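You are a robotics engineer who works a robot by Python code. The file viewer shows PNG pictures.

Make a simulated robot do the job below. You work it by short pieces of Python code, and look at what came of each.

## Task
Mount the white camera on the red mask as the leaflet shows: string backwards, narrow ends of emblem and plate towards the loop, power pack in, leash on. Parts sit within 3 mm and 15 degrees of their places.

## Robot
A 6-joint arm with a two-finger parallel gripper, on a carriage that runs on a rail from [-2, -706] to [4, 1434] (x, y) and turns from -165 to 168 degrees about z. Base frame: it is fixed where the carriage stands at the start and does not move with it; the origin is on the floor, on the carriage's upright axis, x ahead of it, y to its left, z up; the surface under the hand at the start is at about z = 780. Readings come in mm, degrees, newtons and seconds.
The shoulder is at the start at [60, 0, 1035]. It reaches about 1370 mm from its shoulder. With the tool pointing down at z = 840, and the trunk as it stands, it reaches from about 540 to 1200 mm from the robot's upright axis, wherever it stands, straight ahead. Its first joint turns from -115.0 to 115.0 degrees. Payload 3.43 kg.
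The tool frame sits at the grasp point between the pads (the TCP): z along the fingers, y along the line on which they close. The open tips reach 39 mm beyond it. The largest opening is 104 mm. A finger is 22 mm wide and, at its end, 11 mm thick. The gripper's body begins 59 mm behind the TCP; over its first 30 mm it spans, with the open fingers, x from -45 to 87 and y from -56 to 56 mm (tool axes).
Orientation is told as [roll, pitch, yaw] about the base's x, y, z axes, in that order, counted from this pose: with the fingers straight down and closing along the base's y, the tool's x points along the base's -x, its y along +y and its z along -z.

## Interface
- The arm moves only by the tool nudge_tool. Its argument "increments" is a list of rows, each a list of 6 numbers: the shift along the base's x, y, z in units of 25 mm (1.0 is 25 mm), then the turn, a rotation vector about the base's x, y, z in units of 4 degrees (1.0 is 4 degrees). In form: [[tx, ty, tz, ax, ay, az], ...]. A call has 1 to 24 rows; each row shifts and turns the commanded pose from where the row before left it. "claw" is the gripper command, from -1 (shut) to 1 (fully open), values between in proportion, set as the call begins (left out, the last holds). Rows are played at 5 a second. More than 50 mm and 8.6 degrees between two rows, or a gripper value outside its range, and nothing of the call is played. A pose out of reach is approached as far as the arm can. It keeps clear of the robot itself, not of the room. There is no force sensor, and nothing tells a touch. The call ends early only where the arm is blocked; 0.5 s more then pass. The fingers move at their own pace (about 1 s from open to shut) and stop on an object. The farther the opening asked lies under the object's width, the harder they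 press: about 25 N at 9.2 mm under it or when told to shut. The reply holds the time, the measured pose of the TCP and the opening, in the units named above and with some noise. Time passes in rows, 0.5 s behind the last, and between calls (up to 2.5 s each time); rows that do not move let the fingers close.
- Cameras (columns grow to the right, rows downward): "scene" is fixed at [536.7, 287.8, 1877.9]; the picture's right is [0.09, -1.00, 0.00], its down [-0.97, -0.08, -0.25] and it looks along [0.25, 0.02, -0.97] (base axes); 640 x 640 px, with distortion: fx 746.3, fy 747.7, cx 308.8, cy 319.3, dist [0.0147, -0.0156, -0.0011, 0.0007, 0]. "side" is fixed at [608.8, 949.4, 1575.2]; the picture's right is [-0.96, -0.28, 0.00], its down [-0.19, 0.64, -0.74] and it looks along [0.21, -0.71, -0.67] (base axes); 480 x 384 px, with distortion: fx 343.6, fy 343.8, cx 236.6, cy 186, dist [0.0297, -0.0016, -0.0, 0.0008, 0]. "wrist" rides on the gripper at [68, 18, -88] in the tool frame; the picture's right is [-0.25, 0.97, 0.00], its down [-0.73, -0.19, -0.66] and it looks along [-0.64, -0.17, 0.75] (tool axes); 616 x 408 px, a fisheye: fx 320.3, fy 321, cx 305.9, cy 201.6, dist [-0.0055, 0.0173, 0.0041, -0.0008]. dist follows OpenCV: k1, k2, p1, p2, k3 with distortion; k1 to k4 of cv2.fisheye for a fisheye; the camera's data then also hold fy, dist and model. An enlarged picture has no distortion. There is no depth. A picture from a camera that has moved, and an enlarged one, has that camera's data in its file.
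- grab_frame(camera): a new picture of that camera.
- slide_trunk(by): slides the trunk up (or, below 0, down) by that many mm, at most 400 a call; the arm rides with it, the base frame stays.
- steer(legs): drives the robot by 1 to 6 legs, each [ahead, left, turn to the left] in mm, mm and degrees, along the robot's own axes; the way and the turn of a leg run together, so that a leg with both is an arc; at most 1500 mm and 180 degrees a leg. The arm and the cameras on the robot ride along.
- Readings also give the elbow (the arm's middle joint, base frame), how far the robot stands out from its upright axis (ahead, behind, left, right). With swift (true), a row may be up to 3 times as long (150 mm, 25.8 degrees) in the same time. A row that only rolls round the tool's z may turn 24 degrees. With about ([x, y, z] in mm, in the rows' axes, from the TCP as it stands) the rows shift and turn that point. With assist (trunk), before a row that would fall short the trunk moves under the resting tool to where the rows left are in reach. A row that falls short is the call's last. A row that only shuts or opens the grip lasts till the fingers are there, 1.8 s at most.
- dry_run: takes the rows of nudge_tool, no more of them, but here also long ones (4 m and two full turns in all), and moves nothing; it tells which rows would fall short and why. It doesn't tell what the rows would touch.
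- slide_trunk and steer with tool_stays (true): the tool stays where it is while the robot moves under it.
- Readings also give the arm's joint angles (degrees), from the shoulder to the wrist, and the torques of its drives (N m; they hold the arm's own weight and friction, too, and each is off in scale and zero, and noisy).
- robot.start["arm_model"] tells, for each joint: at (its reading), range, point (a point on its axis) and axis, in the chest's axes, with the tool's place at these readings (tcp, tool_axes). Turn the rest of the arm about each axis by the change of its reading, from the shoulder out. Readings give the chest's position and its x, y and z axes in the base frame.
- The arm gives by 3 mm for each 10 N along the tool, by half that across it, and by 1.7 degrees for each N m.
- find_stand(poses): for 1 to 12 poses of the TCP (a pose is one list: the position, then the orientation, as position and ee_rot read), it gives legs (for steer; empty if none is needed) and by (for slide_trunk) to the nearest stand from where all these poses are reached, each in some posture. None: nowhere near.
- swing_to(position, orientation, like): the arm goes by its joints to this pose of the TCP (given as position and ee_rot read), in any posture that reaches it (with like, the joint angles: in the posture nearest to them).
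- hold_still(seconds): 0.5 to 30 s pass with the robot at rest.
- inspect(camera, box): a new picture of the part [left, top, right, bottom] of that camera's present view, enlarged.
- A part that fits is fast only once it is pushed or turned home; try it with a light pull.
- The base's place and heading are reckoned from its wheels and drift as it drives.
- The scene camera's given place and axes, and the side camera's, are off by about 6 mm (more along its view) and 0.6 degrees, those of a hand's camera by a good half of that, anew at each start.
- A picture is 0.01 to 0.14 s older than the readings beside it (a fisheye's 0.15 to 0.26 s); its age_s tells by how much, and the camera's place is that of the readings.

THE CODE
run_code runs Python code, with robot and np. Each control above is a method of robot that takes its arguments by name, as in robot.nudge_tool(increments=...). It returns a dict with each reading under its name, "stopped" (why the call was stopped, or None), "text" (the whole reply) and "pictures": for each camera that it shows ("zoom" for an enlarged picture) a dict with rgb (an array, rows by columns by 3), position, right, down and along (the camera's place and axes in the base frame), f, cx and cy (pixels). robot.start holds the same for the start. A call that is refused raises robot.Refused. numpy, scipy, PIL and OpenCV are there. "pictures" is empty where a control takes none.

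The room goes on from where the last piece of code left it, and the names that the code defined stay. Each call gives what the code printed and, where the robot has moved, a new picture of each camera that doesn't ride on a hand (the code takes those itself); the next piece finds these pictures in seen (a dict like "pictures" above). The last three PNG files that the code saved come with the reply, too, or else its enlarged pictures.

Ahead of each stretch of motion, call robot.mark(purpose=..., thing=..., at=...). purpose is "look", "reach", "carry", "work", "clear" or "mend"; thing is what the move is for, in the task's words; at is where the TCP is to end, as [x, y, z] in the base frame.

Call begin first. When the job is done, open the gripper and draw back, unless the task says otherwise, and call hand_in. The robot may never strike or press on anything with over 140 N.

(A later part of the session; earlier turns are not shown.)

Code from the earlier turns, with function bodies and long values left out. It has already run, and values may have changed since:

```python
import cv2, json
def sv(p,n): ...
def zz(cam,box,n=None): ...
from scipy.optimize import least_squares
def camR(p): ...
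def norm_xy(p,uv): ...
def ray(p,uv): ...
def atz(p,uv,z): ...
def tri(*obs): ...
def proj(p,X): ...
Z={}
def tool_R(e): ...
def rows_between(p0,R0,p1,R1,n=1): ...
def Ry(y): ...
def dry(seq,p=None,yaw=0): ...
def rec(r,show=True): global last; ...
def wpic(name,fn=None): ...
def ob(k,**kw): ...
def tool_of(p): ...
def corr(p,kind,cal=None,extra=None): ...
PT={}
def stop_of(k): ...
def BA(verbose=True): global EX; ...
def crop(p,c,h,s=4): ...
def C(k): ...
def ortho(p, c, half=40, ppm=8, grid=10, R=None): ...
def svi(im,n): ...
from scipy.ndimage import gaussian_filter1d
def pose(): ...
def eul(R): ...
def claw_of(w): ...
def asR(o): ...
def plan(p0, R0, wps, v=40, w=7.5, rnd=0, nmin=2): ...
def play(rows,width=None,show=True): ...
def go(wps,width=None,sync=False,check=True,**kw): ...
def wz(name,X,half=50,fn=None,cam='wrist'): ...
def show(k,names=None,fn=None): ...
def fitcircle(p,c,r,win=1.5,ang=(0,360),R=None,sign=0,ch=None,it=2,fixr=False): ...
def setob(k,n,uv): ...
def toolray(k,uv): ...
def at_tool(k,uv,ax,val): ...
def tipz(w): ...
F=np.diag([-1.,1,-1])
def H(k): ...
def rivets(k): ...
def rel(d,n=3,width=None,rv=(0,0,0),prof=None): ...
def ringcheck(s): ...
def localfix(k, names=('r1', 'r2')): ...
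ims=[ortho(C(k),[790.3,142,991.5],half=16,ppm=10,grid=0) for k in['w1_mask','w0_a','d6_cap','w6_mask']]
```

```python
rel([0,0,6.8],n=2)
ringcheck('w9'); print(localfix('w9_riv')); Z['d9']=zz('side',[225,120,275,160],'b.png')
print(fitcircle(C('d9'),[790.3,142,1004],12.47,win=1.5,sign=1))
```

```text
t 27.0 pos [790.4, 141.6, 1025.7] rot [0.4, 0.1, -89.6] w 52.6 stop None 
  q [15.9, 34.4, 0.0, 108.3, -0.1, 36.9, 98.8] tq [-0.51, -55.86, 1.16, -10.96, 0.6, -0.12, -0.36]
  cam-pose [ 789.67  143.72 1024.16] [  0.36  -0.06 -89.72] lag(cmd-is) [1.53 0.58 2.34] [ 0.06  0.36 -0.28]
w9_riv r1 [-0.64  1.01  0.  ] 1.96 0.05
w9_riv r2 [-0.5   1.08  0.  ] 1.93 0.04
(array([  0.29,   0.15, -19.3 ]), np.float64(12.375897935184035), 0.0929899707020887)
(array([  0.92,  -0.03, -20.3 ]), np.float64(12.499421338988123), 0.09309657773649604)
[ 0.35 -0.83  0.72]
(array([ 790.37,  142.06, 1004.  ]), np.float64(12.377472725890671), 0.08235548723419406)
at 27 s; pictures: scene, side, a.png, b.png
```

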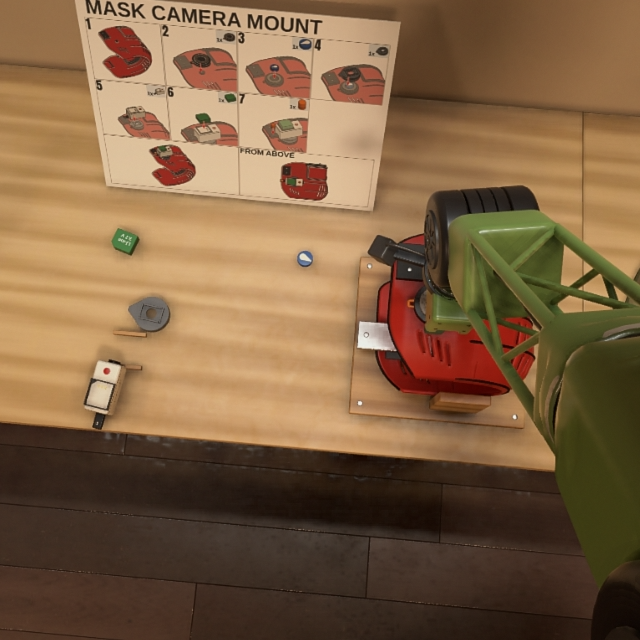

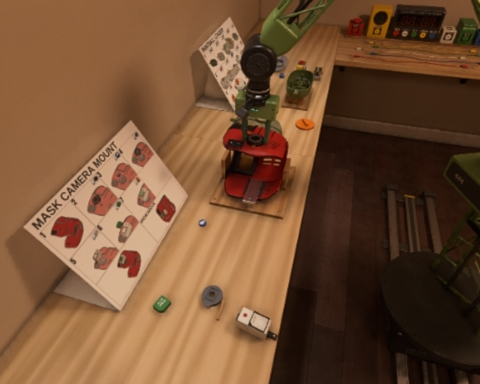

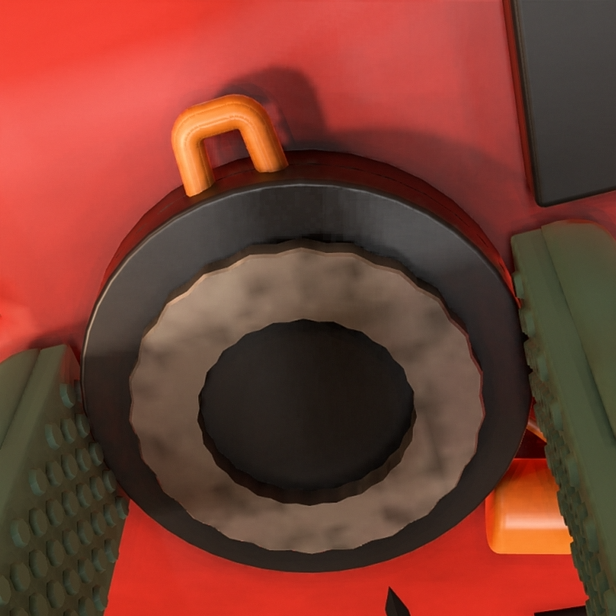

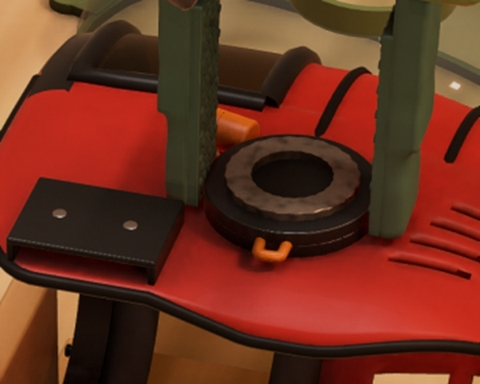

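```python
Z['s_emb']=zz('scene',[275,230,335,290])
for k in ['s_emb','w1_base','w2_emb','d_far']:
    c,r,e=fitcircle(C(k),PT['emb'],11.7,win=1,ch=(-1,0,1),sign=-1); print(k,c,r,e)
ims=[ortho(C(k),PT['emb'],half=20,ppm=8) for k in['s_emb','w1_base','w2_emb','d_far']]
svi(np.vstack([np.hstack(ims[:2]),np.hstack(ims[2:])]),'a.png')
def dropdir(p,c,R=None):
    im=ortho(p,c,half=14,ppm=10,grid=0,R=R).astype(float); n=im.shape[0]; a=14-(np.arange(n)+.5)/10; X,Y=np.meshgrid(a,a,indexing='ij')
    inside=np.hypot(X,Y)<11; thr=(np.percentile(im[...,0][inside],10)+np.percentile(im[...,0][inside],90))/2
    m=(im[...,0]>thr)&inside; P=np.c_[X[m],Y[m]]; mu=P.mean(0); w,v=np.linalg.eigh(np.cov((P-mu).T)); d=v[:,1]
    if np.mean(((P-mu)@d)**3)<0: d=-d
    return np.degrees(np.arctan2(d[1],d[0])),mu
for k in ['s_emb','w1_base','w2_emb']: print(dropdir(C(k),PT['emb']))
Z['d9_cap']=zz('side',[232,122,262,146],'b.png'); Z['w9_cap']=zz('wrist',[330,130,420,220],'c.png')
```

```text
s_emb [907.59 311.2  789.05] 11.949684003101705 0.019106097557941126
w1_base [907.32 311.39 789.05] 11.894042730670911 0.0487213119251404
w2_emb [908.09 311.53 789.05] 11.905012224776904 0.077051061466614
d_far [907.48 312.   789.05] 12.042075851242698 0.3059927202840438
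(np.float64(-115.14579142958814), array([1.27, 0.63]))
(np.float64(-115.33883268466784), array([1.13, 0.82]))
(np.float64(-115.7629032427849), array([2.45, 0.53]))
at 27 s; pictures: a.png, b.png, c.png
```

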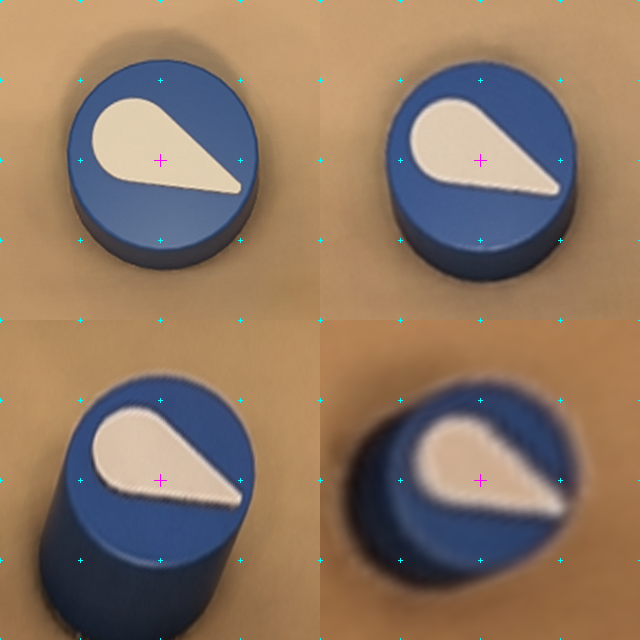

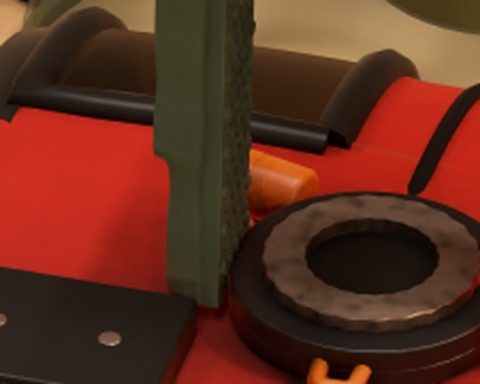

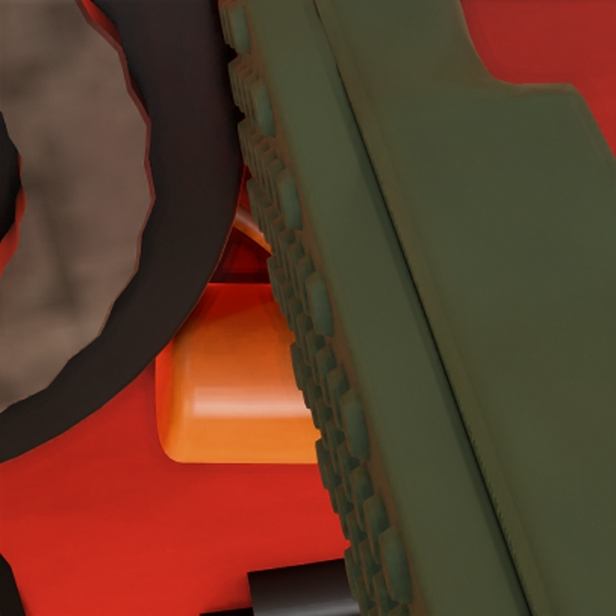

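```python
robot.mark(purpose='clear',thing='base ring with string loop',at=[793,150,1065])
play([[0]*6],width=60)
robot.mark(purpose='reach',thing='emblem',at=[907.5,311.4,809])
go([([791,145,1062],-90),([860,290,1040],-30),([907.5,312,900],15),([908.5,312.5,850],25)],v=42,w=8,rnd=.7)
wpic('w10','a.png'); Z['d10']=zz('side',[225,120,275,160],'b.png'); wz('w10_emb',PT['emb'],55,'c.png')
```

```text
t 27.7 pos [790.0, 142.0, 1026.2] rot [0.4, 0.1, -89.6] w 60.3 stop None 
  q [15.9, 34.4, 0.0, 108.3, -0.1, 36.9, 98.9] tq [2.16, -53.12, 0.55, -10.29, 0.09, 0.03, -0.45]
  cam-pose [ 789.19  143.97 1025.8 ] [  0.3   -0.16 -89.72] lag(cmd-is) [2.01 0.33 0.7 ] [ 0.16  0.3  -0.28]
17 rows
t 31.6 pos [906.7, 312.2, 850.7] rot [0.1, 0.0, 25.3] w 60.0 stop None 
  q [6.5, 54.0, 0.0, 88.8, 0.2, 37.3, -6.8] tq [1.99, -66.95, 0.76, -10.12, 0.08, -0.09, -0.41]
  cam-pose [908.38 312.23 850.68] [ 0.04 -0.07 25.12] lag(cmd-is) [ 0.12  0.27 -0.68] [-0.07  0.05 -0.12]
at 32 s; pictures: scene, side, a.png, b.png, c.png
```

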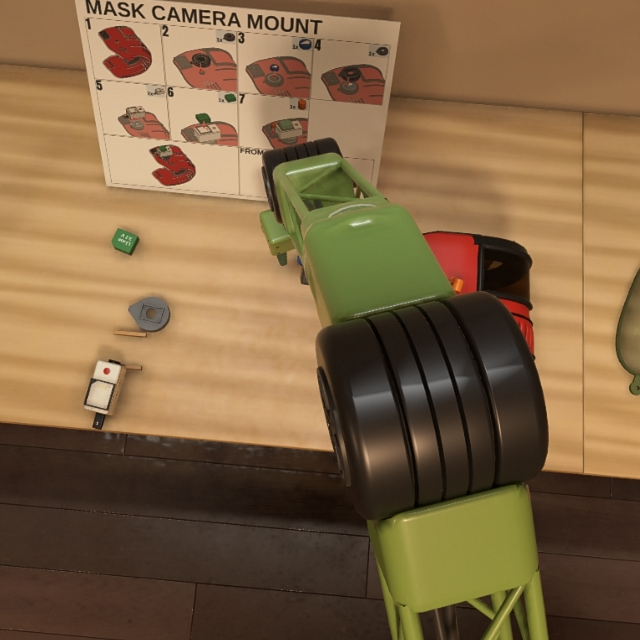

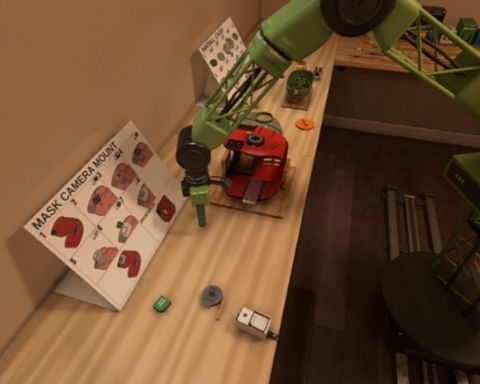

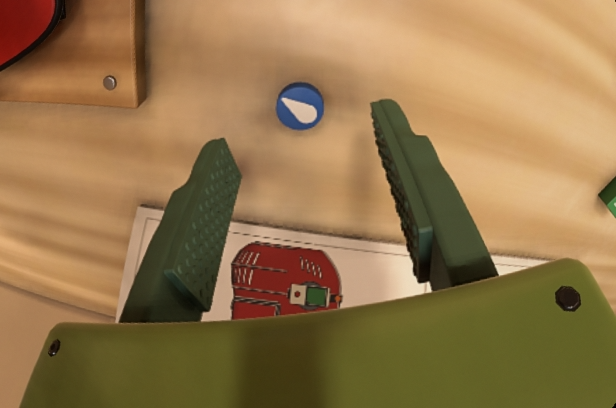

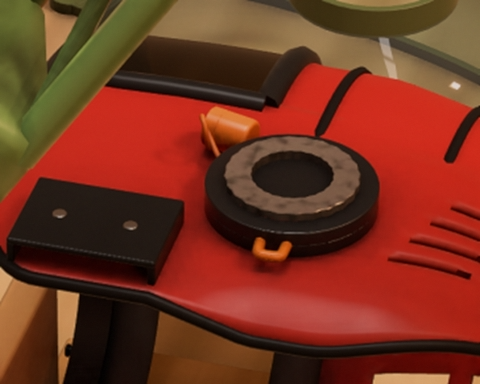

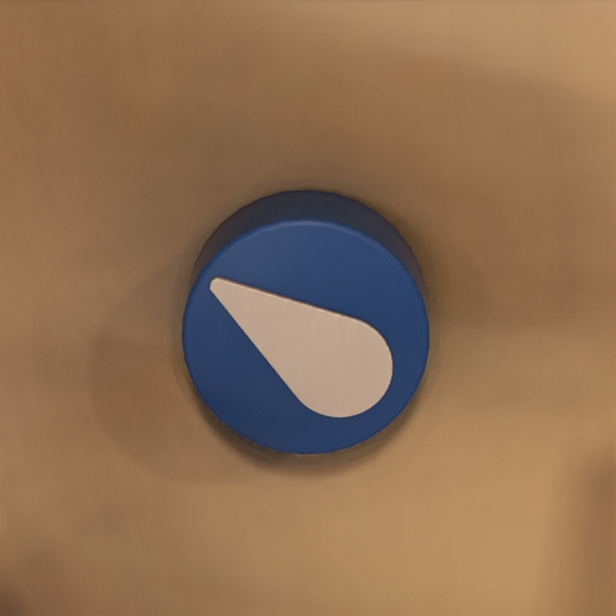

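```python
for z in [788,789,790]:
    print(z,fitcircle(C('w10_emb'),np.r_[PT['emb'][:2],z],11.9,win=1.2,ch=(-1,0,1),sign=-1,ang=(-80,100)))
for z in [780,781,782]:
    print(z,fitcircle(C('w10_emb'),np.r_[907.5,311.4,z],11.95,win=1.2,ch=(-1,0,1),sign=-1,ang=(165,265),fixr=True))
print(dropdir(C('w10_emb'),PT['emb']))
Z['w10_FL']=zz('wrist',[70,45,150,125],'a.png'); show('w10_FL')
Z['s10_cap']=zz('scene',[435,255,490,310],'b.png')
svi(ortho(C('w10_emb'),[907.5,311.4,789],half=20,ppm=16,grid=5),'c.png')
```

```text
788 (array([908.45, 311.13, 788.  ]), np.float64(11.974793200361315), 0.015429754268911466)
789 (array([908.  , 311.08, 789.  ]), np.float64(11.893976209973077), 0.013849416667166992)
790 (array([907.54, 311.02, 790.  ]), np.float64(11.812469625067855), 0.002163102270381856)
780 (array([908.54, 311.1 , 780.  ]), np.float64(11.950019401880489), 0.024180713058287395)
781 (array([908.17, 311.1 , 781.  ]), np.float64(11.949995768413455), 0.005461414065512926)
782 (array([907.81, 311.07, 782.  ]), np.float64(11.949972755320758), 0.003335669939687591)
(np.float64(-115.45056128119792), array([1.62, 0.49]))
w10_FL FL [352.  326.5]
at 32 s; pictures: a.png, b.png, c.png
```

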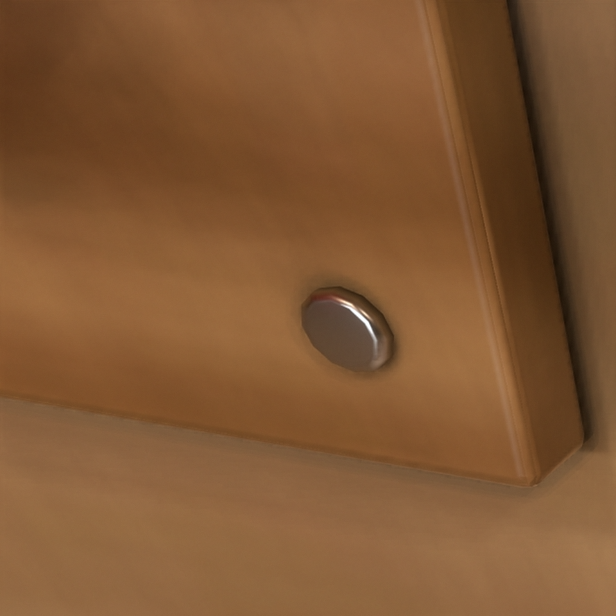

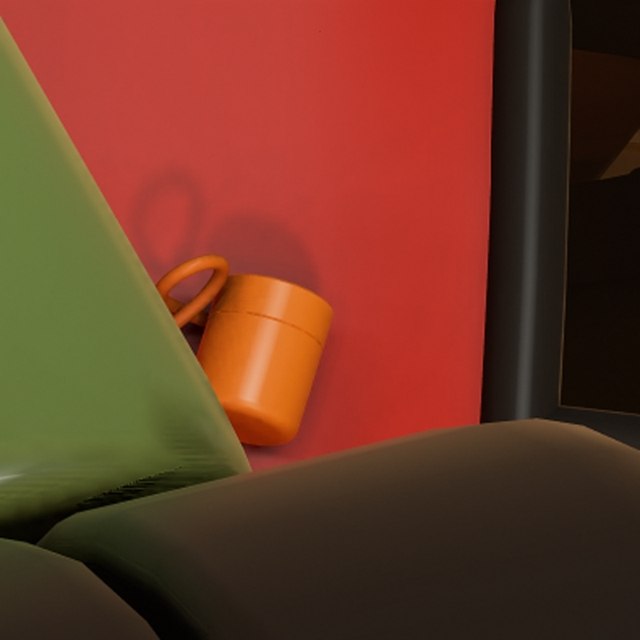

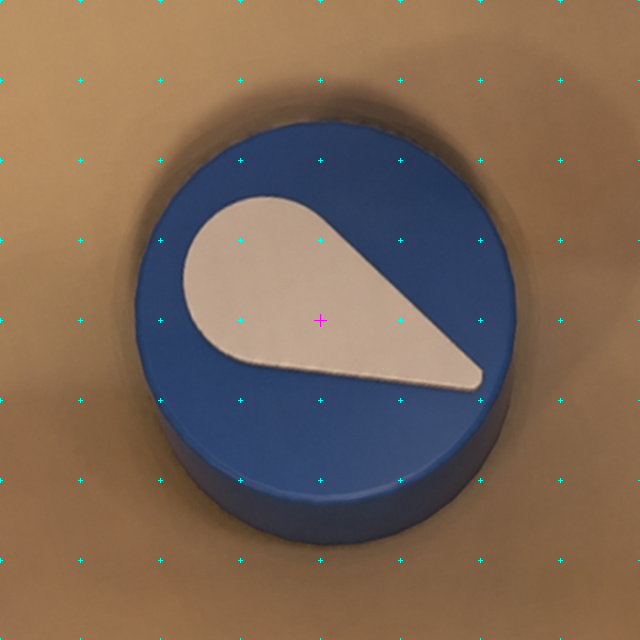

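```python
go([([908.3,311.4,808.2],25.1)],width=36,v=12)
wz('w11_emb',PT['emb'],70,'a.png')
c,r,e=fitcircle(C('w11_emb'),[908,311,788.8],11.9,win=1.5,ch=(-1,0,1),sign=-1,ang=(-40,80)); t,R=pose(); print(c,r,e,(R@F).T@(c-t))
```

```text
5 rows
t 33.1 pos [905.5, 310.0, 808.5] rot [0.1, 0.0, 25.3] w 35.9 stop None 
  q [6.5, 56.5, 0.0, 89.2, 0.2, 34.4, -6.9] tq [1.75, -68.5, 0.89, -9.82, 0.12, 0.01, -0.3]
  cam-pose [906.51 309.56 809.54] [ 0.09  0.03 25.14] lag(cmd-is) [ 1.79  1.84 -1.34] [-0.07 -0.06 -0.04]
[907.5  309.98 788.8 ] 11.795222924873324 0.0034687722372641616 [  1.08  -0.07 -20.74]
at 33 s; pictures: scene, side, a.png
```

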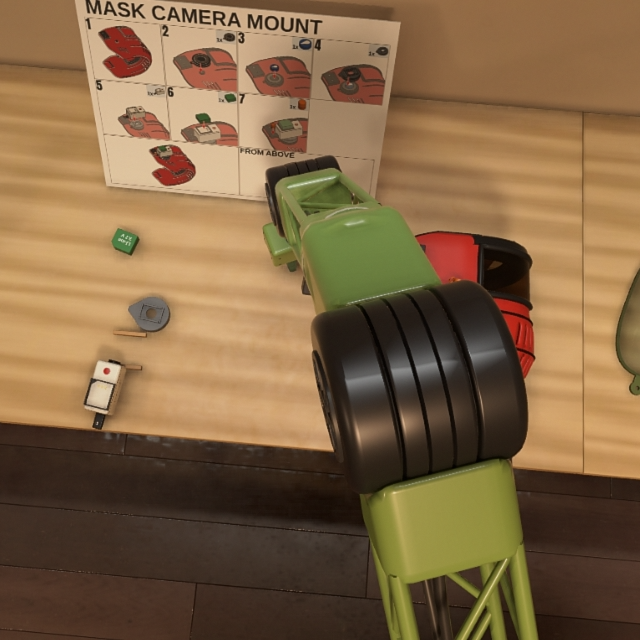

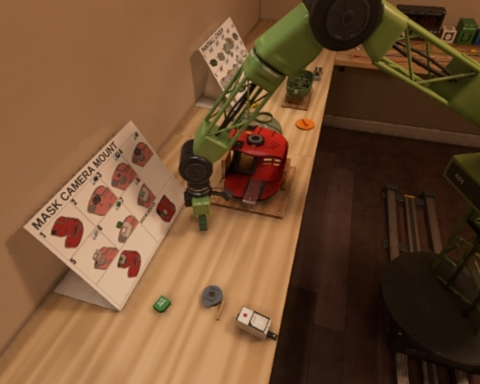

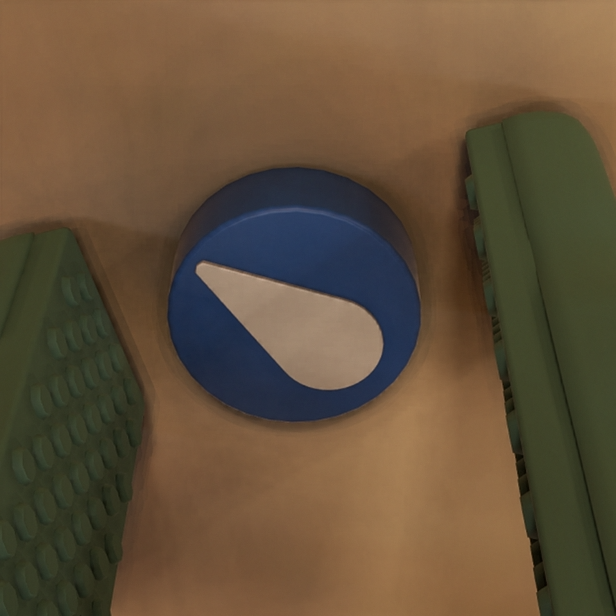

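```python
def dropsize(p,c):
    im=ortho(p,c,half=14,ppm=20,grid=0).astype(float); n=im.shape[0]; a=14-(np.arange(n)+.5)/20; X,Y=np.meshgrid(a,a,indexing='ij')
    inside=np.hypot(X,Y)<11.3; thr=(np.percentile(im[...,0][inside],10)+np.percentile(im[...,0][inside],90))/2
    m=(im[...,0]>thr)&inside; return round(float(np.sqrt(m.sum()/400)),3)
print('scene',dropsize(C('s_emb'),[907.6,311.2,789]),'w10',dropsize(C('w10_emb'),[908,311.1,789]),'w1',dropsize(C('w1_base'),[907.3,311.4,789]))
for z in [-19.5,-20.5,-21.5]: print(z,dropsize(H('w11_emb'),[1.1,0,z]))
for uv,x in [((72,227),11),((146,415),-11),((466,131),11)]: print(at_tool('w11_emb',uv,0,x))
for z in [-28,-29,-30]: print(z,fitcircle(H('w11_emb'),[1,0,z],11.95,win=1.2,ch=(-1,0,1),sign=-1,ang=(135,245)))
for z in [-20,-21,-22]: print(z,fitcircle(H('w11_emb'),[1,0,z],11.95,win=1.2,ch=(-1,0,1),sign=-1,ang=(-75,105)))
```

```text
scene 11.46 w10 11.54 w1 11.511
-19.5 11.427
-20.5 11.513
-21.5 11.616
[ 11.   -18.35  25.84]
[-11.   -18.72  25.07]
[11.   18.96 26.08]
-28 (array([  0.72,  -0.03, -28.  ]), np.float64(11.744310215383596), 0.0037695063997702505)
-29 (array([  1.3,  -0.2, -29. ]), np.float64(11.841106440871922), 0.005649747502333824)
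-30 (array([  1.88,  -0.38, -30.  ]), np.float64(11.952966084984881), 0.007356834975720261)
-20 (array([  0.55,   0.06, -20.  ]), np.float64(11.76978576512295), 0.00786145109926295)
-21 (array([  1.18,  -0.12, -21.  ]), np.float64(11.876233953898439), 0.0028611020384605723)
-22 (array([  1.8 ,  -0.31, -22.  ]), np.float64(11.987860561571921), 0.005060666287896254)
at 33 s; pictures: none, as the robot has not moved
```

```python
rel([0,0,-1.6],n=1)
play([[0]*6],width=0)
wz('w12_emb',PT['emb'],70,'a.png')
def embinhand(k,z0=-19.3):
    p=H(k); zs=[z0-1,z0+1]; s=[dropsize(p,[1,0,z]) for z in zs]; z=zs[0]+(11.5-s[0])*(zs[1]-zs[0])/(s[1]-s[0])-.4
    c,r,e=fitcircle(p,[.5,0,z],11.88,win=1.5,ch=(-1,0,1),sign=-1,ang=(-50,60),fixr=True); return c,dropdir(p,c)
print(embinhand('w12_emb'))
svi(ortho(H('w12_emb'),[0,0,-19.4],half=20,ppm=16,grid=5),'b.png')
```

```text
t 33.6 pos [905.6, 310.5, 806.9] rot [0.1, 0.0, 25.3] w 35.9 stop None 
  q [6.6, 56.6, 0.0, 89.1, 0.2, 34.4, -6.9] tq [1.07, -69.32, -0.22, -9.37, 0.05, 0.0, -0.31]
  cam-pose [907.97 310.87 807.01] [ 0.08  0.06 25.17] lag(cmd-is) [ 0.33  0.53 -0.41] [-0.05 -0.09 -0.07]
t 34.4 pos [905.6, 310.5, 806.9] rot [0.1, 0.0, 25.3] w 23.7 stop None 
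  q [6.6, 56.6, 0.0, 89.1, 0.2, 34.4, -6.9] tq [1.9, -68.57, -0.18, -10.51, 0.11, -0.13, -0.35]
  cam-pose [907.98 310.88 807.02] [ 0.08  0.05 25.18] lag(cmd-is) [ 0.32  0.52 -0.42] [-0.05 -0.08 -0.08]
(array([  0.26,  -0.3 , -34.59]), (np.float64(162.2636293119173), array([ 1.26, -2.31])))
at 34 s; pictures: scene, side, a.png, b.png
```

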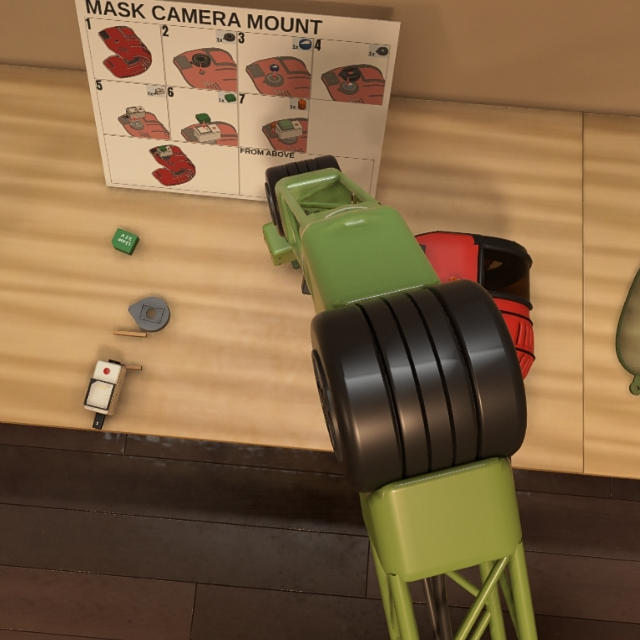

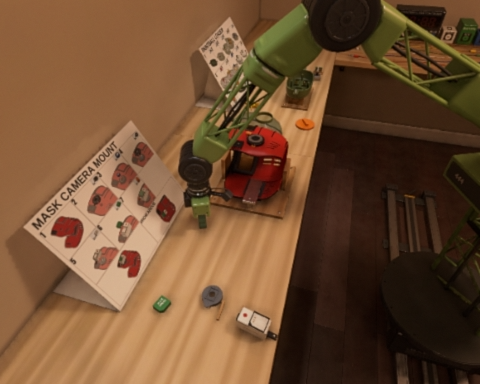

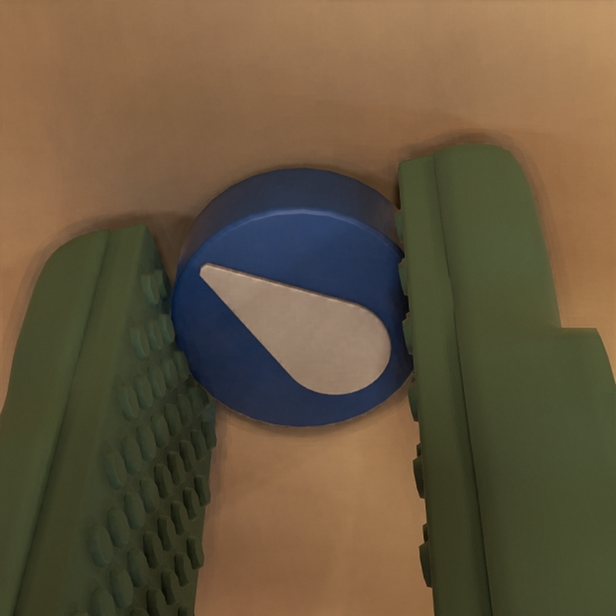

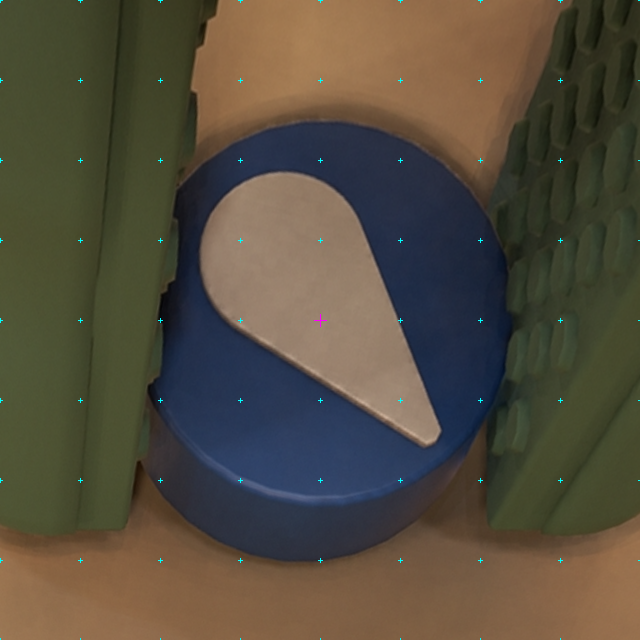

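```python
robot.mark(purpose='carry',thing='emblem',at=[790.3,142.3,1028.5])
go([([907,311,830],22),([895,305,930],-12),([855,270,1055],-62),([793,150,1068],-120),([791.3,143.6,1038],-129.7)],v=40,w=8,rnd=.8)
wpic('w13','a.png'); Z['w13_ring']=zz('wrist',[220,45,390,215],'b.png'); Z['d13']=zz('side',[232,120,277,156],'c.png')
```

```text
21 rows
t 39.1 pos [789.9, 141.3, 1037.1] rot [0.3, 0.3, -129.4] w 23.7 stop None 
  q [16.0, 33.7, 0.0, 107.9, 0.0, 38.1, 138.4] tq [0.74, -51.44, 0.45, -9.95, 0.23, -0.13, -0.37]
  cam-pose [ 789.36  141.85 1037.5 ] [   0.08    0.15 -129.51] lag(cmd-is) [1.94 1.75 0.5 ] [-0.06  0.15 -0.19]
at 39 s; pictures: scene, side, a.png, b.png, c.png
```

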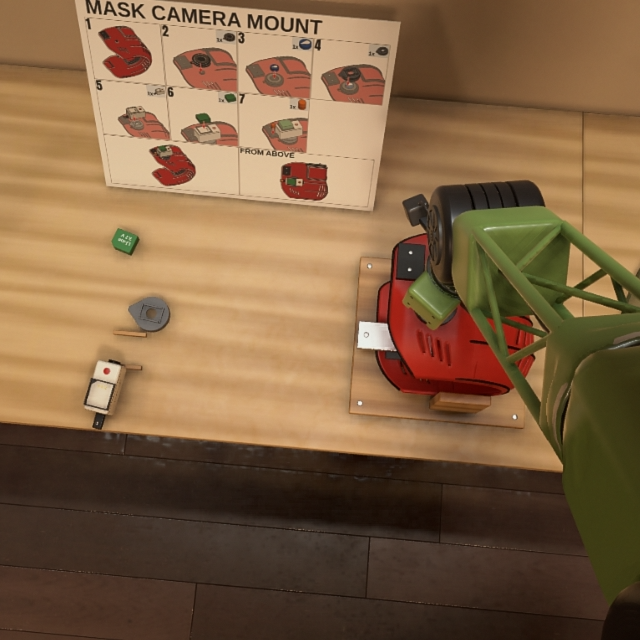

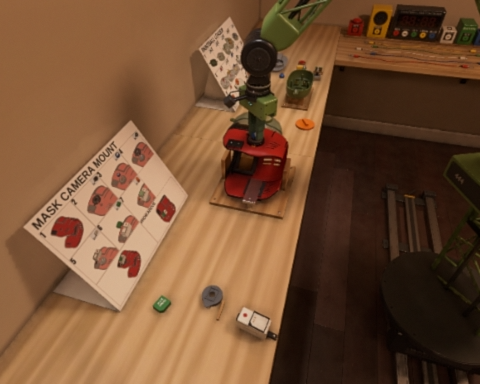

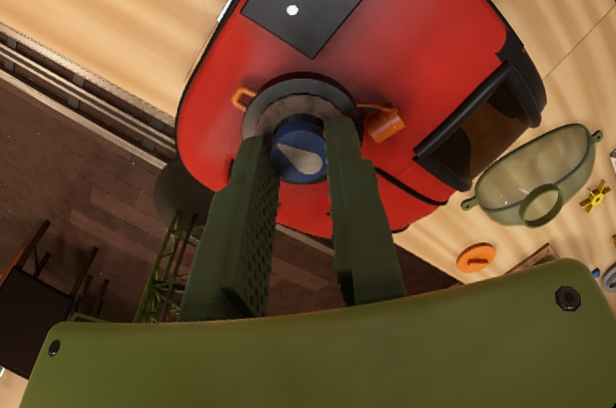

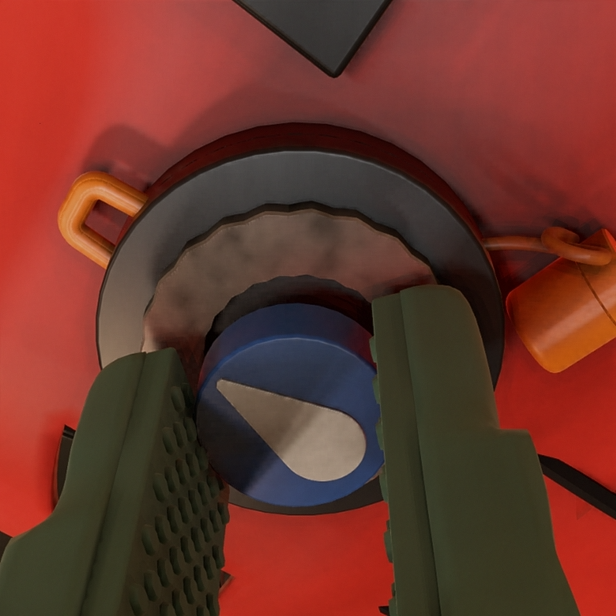

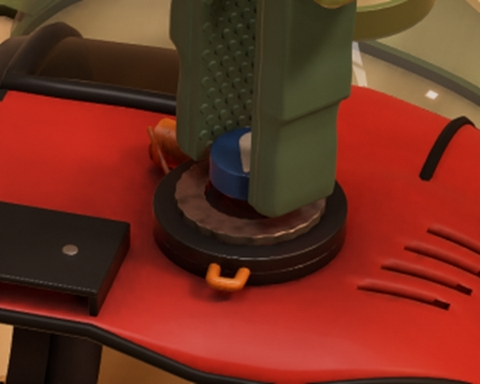

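```python
p=H('w13_ring'); t,R=pose(); exp=(R@F).T@(np.array([790.3,142,1004])-t); print('expected ring top',exp)
def edgepts(p,c,r,angs,win=1.2,sign=0,ch=None,R=None):
    c=np.array(c,float); R=np.eye(3) if R is None else R
    img=cv2.GaussianBlur(p['rgb'].astype(np.float32),(0,0),0.7)
    if ch is not None: img=(img@np.array(ch,np.float32))[...,None]
    th=np.radians(np.concatenate([np.arange(a,b,1.5) for a,b in angs])); rr=r+np.arange(-win,win+.01,.04)
    D=np.cos(th)[:,None]*R[:,0]+np.sin(th)[:,None]*R[:,1]; P=c+D[:,None,:]*rr[None,:,None]
    uv=proj(p,P.reshape(-1,3)).astype(np.float32).reshape(len(th),len(rr),2)
    s=cv2.remap(img,uv[...,0],uv[...,1],cv2.INTER_LINEAR).reshape(len(th),len(rr),-1)
    g=np.gradient(gaussian_filter1d(s,2,axis=1),axis=1); m=np.linalg.norm(g,axis=2) if not sign else sign*g.sum(2)
    return uv[np.arange(len(th)),m.argmax(1)]
def fit3(p,sets,c0,R=None):
    # sets: [(pixels, radius, height over the centre)], gives the centre in 3-D
    R=np.eye(3) if R is None else R; o=np.array(p['position']); Ds=[np.c_[norm_xy(p,uv),np.ones(len(uv))]@camR(p).T@R for uv,_,_ in sets]
    def f(c):
        out=[]; oo=R.T@(o-c)
        for D,(uv,r,h) in zip(Ds,sets):
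            P=oo+D*((h-oo[2])/D[:,2:]); out.append(np.hypot(P[:,0],P[:,1])-r)
        return np.concatenate(out)
    s=least_squares(f,np.array(c0,float),loss='cauchy',f_scale=.12); return s.x,round(float(np.median(np.abs(s.fun))),3)
def drawpts(p,sets,fn):
    im=p['rgb'].copy()
    for uv,_,_ in sets:
        for u,v in uv: cv2.circle(im,(int(round(u)),int(round(v))),1,(0,255,0),-1)
    svi(im,fn)
svi(ortho(p,exp,half=32,ppm=10),'a.png')
q=H('w7_ring'); 
for k,c in(('w7_ring',np.array([.87,0,-20.3])),('w13_ring',exp)):
    p=H(k)
    s1=(edgepts(p,c-[0,0,3],26.1,[(105,255)],win=1.0,sign=-1),26.0,-3); s2=(edgepts(p,c,20.1,[(150,240)],win=1.2,sign=-1),20.1,0); s3=(edgepts(p,c,12.5,[(150,225)],win=1.2,sign=1),12.5,0); s4=(edgepts(p,c-[0,0,3],26.1,[(-25,15)],win=1.2,sign=1,ch=(1,0,0)),26.15,-3)
    print(k,fit3(p,[s1,s2,s3,s4],c),fit3(p,[s1,s4],c),fit3(p,[s2,s3,s4],c))
drawpts(p,[s1,s2,s3,s4],'b.png')
for k,c in(('w11_emb',np.array([1.1,0,-20.9])),('w13_ring',np.array([.4,0,-19.4]))):
    p=H(k); e1=(edgepts(p,c,11.88,[(-50,45)],win=1,sign=-1,ch=(-1,0,1)),11.88,0); e2=(edgepts(p,c-[0,0,8],11.85,[(150,235)],win=1,sign=-1,ch=(-1,0,1)),11.85,-8)
    print(k,fit3(p,[e1,e2],c))
svi(ortho(p,[0,0,-19.4],half=20,ppm=16,grid=5),'c.png')
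```

```text
expected ring top [ -0.63   0.59 -33.5 ]
w7_ring (array([  0.46,   0.1 , -19.67]), 0.054) (array([  0.48,   0.09, -19.7 ]), 0.027) (array([  0.26,   0.22, -19.39]), 0.102)
w13_ring (array([  0.43,   0.24, -34.1 ]), 0.125) (array([  0.45,   0.22, -34.25]), 0.059) (array([  0.79,  -0.05, -34.69]), 0.198)
w11_emb (array([  1.51,  -0.26, -21.44]), 0.022)
w13_ring (array([  0.32,  -0.16, -19.06]), 0.017)
at 39 s; pictures: a.png, b.png, c.png
```

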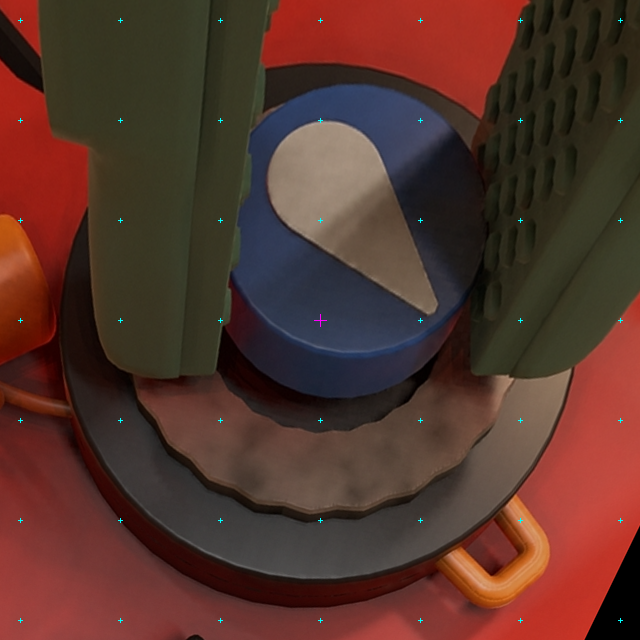

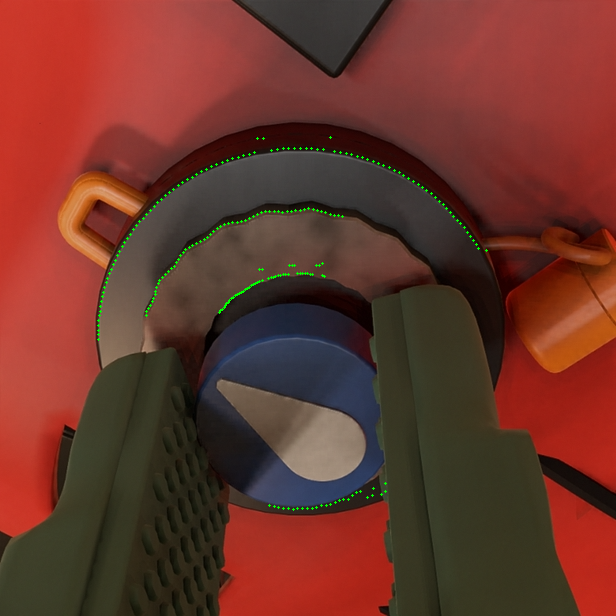

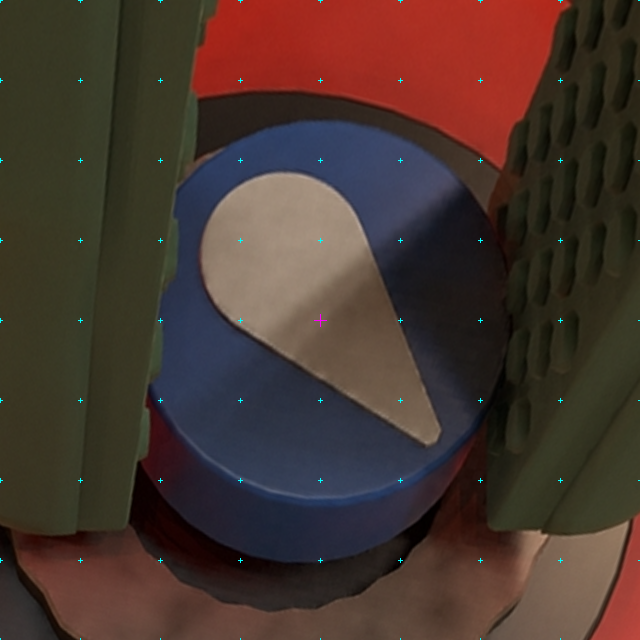

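```python
for k,c in(('w7_ring',np.array([.87,0,-20.3])),('w13_ring',np.array([.6,.2,-34.3]))):
    p=H(k)
    s1=(edgepts(p,c-[0,0,3],26.1,[(105,255)],win=.6,sign=-1),26.0,-3); s4=(edgepts(p,c-[0,0,3],26.1,[(-20,15)],win=.9,sign=1,ch=(1,0,0)),26.1,-3)
    s2=(edgepts(p,c,20.1,[(150,240)],win=.8,sign=-1),20.1,0); s3=(edgepts(p,c,12.5,[(150,225)],win=.8,sign=1),12.5,0)
    print(k,fit3(p,[s1,s4],c),fit3(p,[s1,s2,s3,s4],c))
drawpts(p,[s1,s2,s3,s4],'b.png')
p=C('d13'); im=cv2.resize(p['rgb'],None,fx=2,fy=2,interpolation=cv2.INTER_CUBIC)
def circ(im,p,c,r,col,s=2,R=None):
    R=np.eye(3) if R is None else R
    th=np.radians(np.arange(0,360,8)); 
    for u,v in proj(p,np.array(c)+r*(np.cos(th)[:,None]*R[:,0]+np.sin(th)[:,None]*R[:,1])): cv2.circle(im,(int(round((u+.5)*s-.5)),int(round((v+.5)*s-.5))),1,col,-1)
circ(im,p,[790.35,142.05,1004],12.5,(0,255,0)); circ(im,p,[790.35,142.05,1004],20.1,(0,255,0)); circ(im,p,[790.35,142.05,1011.3],11.9,(255,255,0)); circ(im,p,[790.35,142.05,1019.3],11.9,(255,255,0)); svi(im,'a.png')
```

```text
w7_ring (array([  0.47,   0.1 , -19.64]), 0.029) (array([  0.44,   0.11, -19.61]), 0.056)
w13_ring (array([  0.2 ,   0.36, -32.73]), 0.023) (array([  0.17,   0.35, -32.67]), 0.048)
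at 39 s; pictures: b.png, a.png
```

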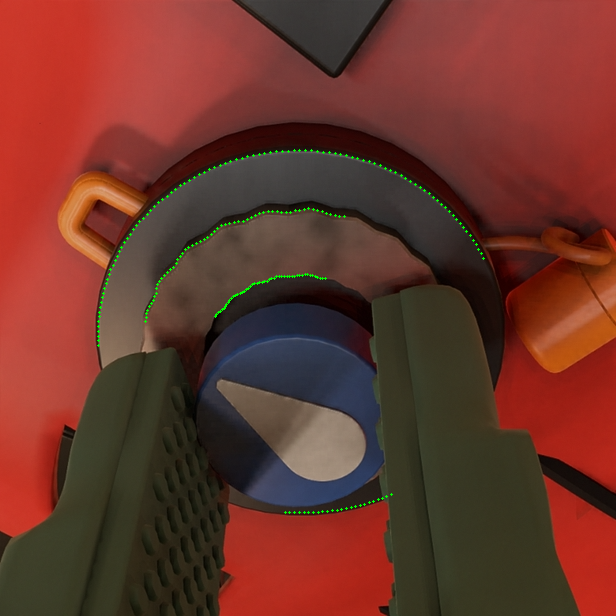

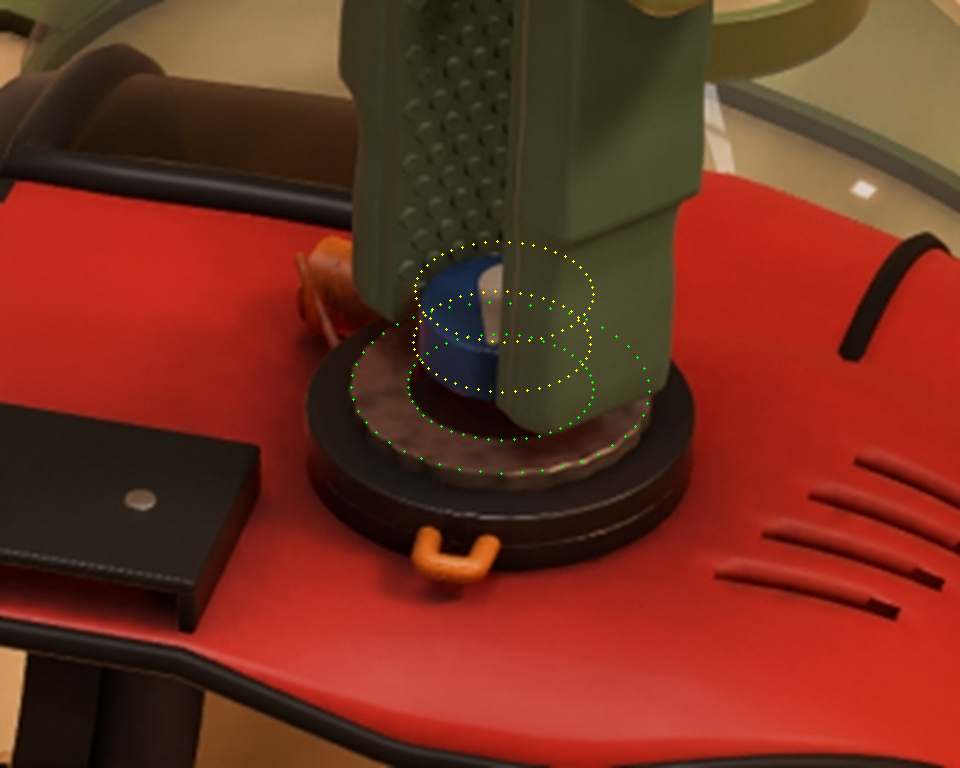

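```python
robot.mark(purpose='work',thing='emblem',at=[790.3,142.2,1028.5])
rows=[[.35/25,-.35/25,-3.5/25,0,0,0],[0,0,-3/25,0,0,0],[0,0,-3/25,0,0,0],[0,0,-3.3/25,0,0,0]]
play(rows)
def ringfit(k,c):
    p=H(k); c=np.array(c,float)
    for win in(1.2,.6):
        s1=(edgepts(p,c-[0,0,3],26.05,[(105,255)],win=win,sign=-1),26.0,-3); s4=(edgepts(p,c-[0,0,3],26.1,[(-20,15)],win=win+.3,sign=1,ch=(1,0,0)),26.1,-3)
        c,e=fit3(p,[s1,s4],c)
    return c+[.4,-.1,-.65],e
Z['w14_ring']=zz('wrist',[220,45,390,215],'a.png'); Z['d14']=zz('side',[232,120,277,156],'b.png')
print(ringfit('w14_ring',[.1,0,-23.8]))
svi(ortho(H('w14_ring'),[0,0,-19.4],half=20,ppm=16,grid=5),'c.png')
```

```text
t 40.0 pos [791.2, 141.9, 1029.5] rot [0.2, 0.3, -129.3] w 23.7 stop None 
  q [16.1, 34.3, 0.0, 108.0, 0.1, 37.5, 138.2] tq [1.88, -42.81, 0.87, -7.71, -0.06, -0.13, -0.41]
  cam-pose [ 790.34  142.14 1029.68] [   0.12    0.15 -129.34] lag(cmd-is) [ 1.31  1.11 -4.48] [-0.04  0.19 -0.36]
(array([  0.5 ,  -0.56, -25.05]), 0.037)
at 40 s; pictures: scene, side, a.png, b.png, c.png
```

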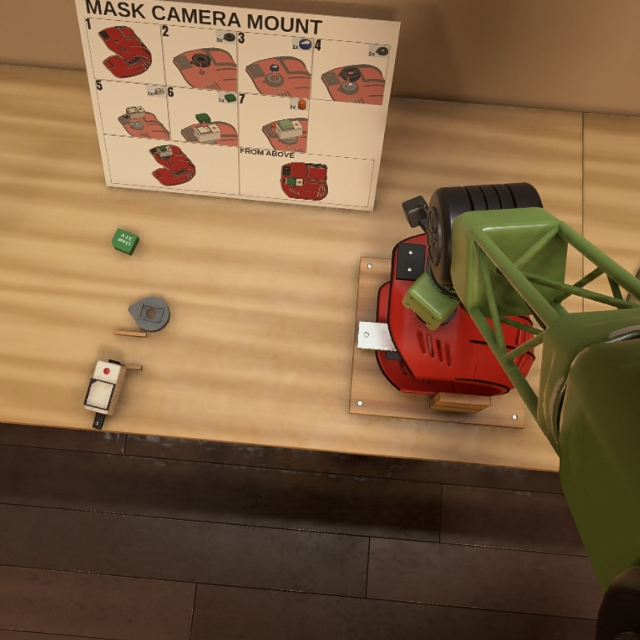

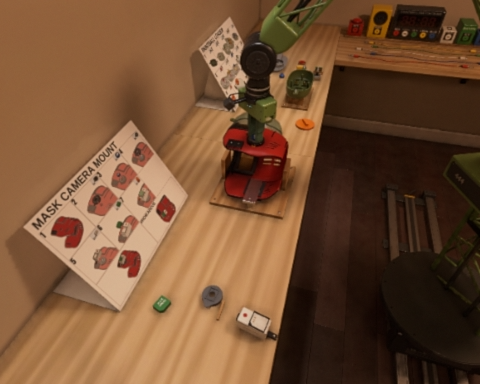

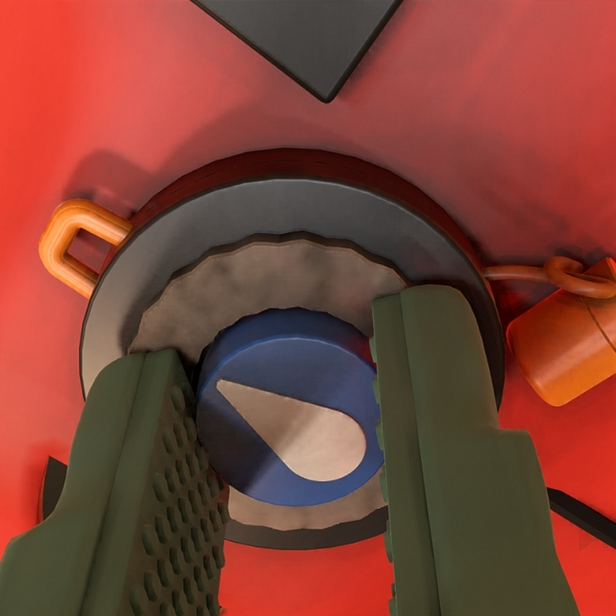

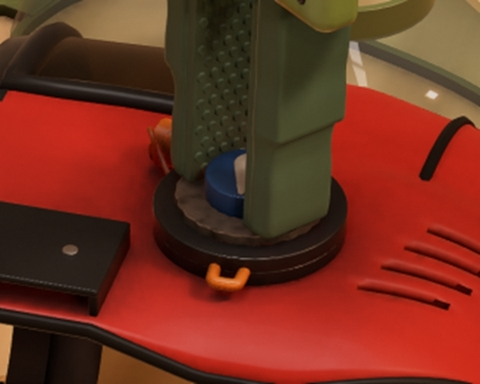

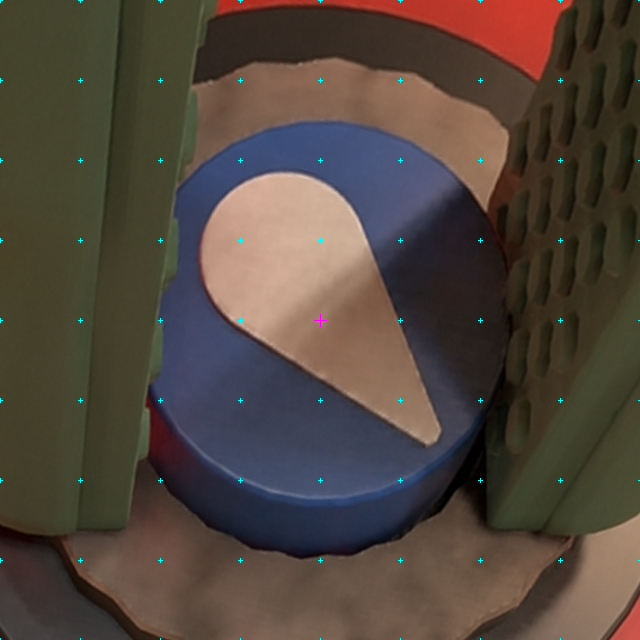

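```python
p=H('w7_ring')
for h in(2.2,2.6,3.0,3.4): print(h,fitcircle(p,[.87,0,-20.3-h],12.5,win=.8,ang=(-50,40),sign=1,fixr=True,it=1)[0])
rel([0,0,-1.8],n=1)
Z['w15_ring']=zz('wrist',[220,45,390,215]); print(ringfit('w15_ring',[.1,-.4,-24.2]))
```

```text
2.2 [  0.68  -0.76 -22.5 ]
2.6 [  0.95  -0.75 -22.9 ]
3.0 [  1.13  -0.6  -23.3 ]
3.4 [  1.36  -0.51 -23.7 ]
t 40.3 pos [791.2, 141.9, 1029.5] rot [0.2, 0.3, -129.3] w 23.7 stop None 
  q [16.1, 34.3, 0.0, 107.9, 0.1, 37.6, 138.2] tq [2.25, -42.66, 1.96, -7.9, -0.09, -1.05, -0.27]
  cam-pose [ 790.41  142.1  1029.58] [   0.07    0.08 -129.33] lag(cmd-is) [ 1.24  1.15 -6.18] [-0.02  0.1  -0.37]
(array([  0.5 ,  -0.55, -24.99]), 0.035)
at 40 s; pictures: scene, side, 213_zoom.png
```

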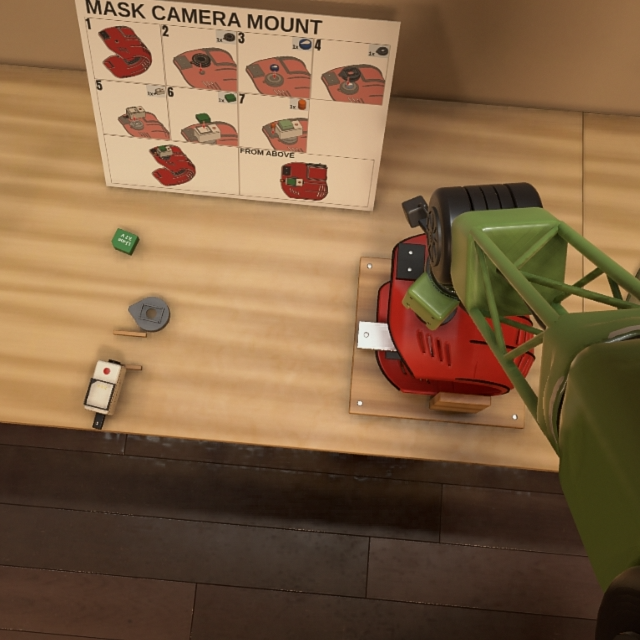

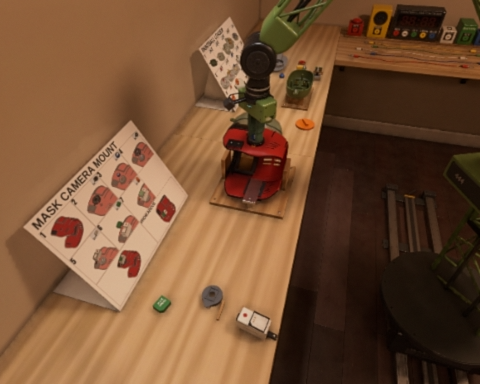

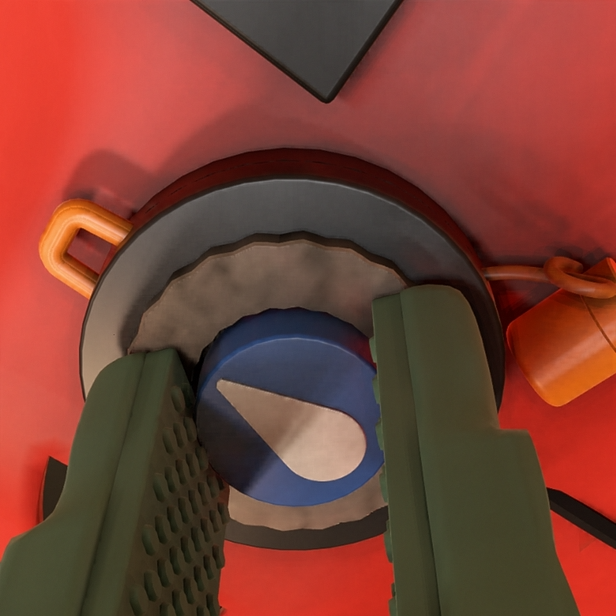

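```python
rel([0,0,8.6],n=2)
Z['w16_ring']=zz('wrist',[220,45,390,215],'a.png'); print(ringfit('w16_ring',[.1,-.4,-24.8]))
# the plate, for the next reach
Z['s_plate2']=zz('scene',[120,285,180,345]); 
ob('s_plate2',); 
for z in [794,795,796]:
    print(z,[ (k,fitcircle(C(k),[798,531.5,z],8.0,win=2)[0]) for k in['s_plate2','w2_plate','d_plate']])
ims=[ortho(C(k),[798,531.5,795],half=40,ppm=8) for k in['s_plate2','w2_plate']]
svi(ims[0],'b.png'); svi(ims[1],'c.png')
```

```text
t 41.2 pos [790.4, 141.5, 1031.7] rot [0.3, 0.3, -129.3] w 23.7 stop None 
  q [16.0, 34.0, 0.0, 107.9, 0.0, 37.7, 138.3] tq [0.98, -52.28, 0.52, -9.88, 0.1, -0.11, -0.42]
  cam-pose [ 790.16  143.68 1031.63] [   0.09    0.12 -129.5 ] lag(cmd-is) [ 1.49 -0.43  0.37] [-0.03  0.15 -0.2 ]
(array([  0.37,  -0.48, -28.13]), 0.042)
794 [('s_plate2', array([799.61, 532.75, 794.  ])), ('w2_plate', array([799.67, 532.88, 794.  ])), ('d_plate', array([799.44, 532.87, 794.  ]))]
795 [('s_plate2', array([799.36, 532.51, 795.  ])), ('w2_plate', array([798.76, 532.16, 795.  ])), ('d_plate', array([799.2, 533.4, 795. ]))]
796 [('s_plate2', array([799.12, 532.28, 796.  ])), ('w2_plate', array([797.83, 531.44, 796.  ])), ('d_plate', array([798.95, 533.93, 796.  ]))]
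at 41 s; pictures: scene, side, a.png, b.png, c.png
```

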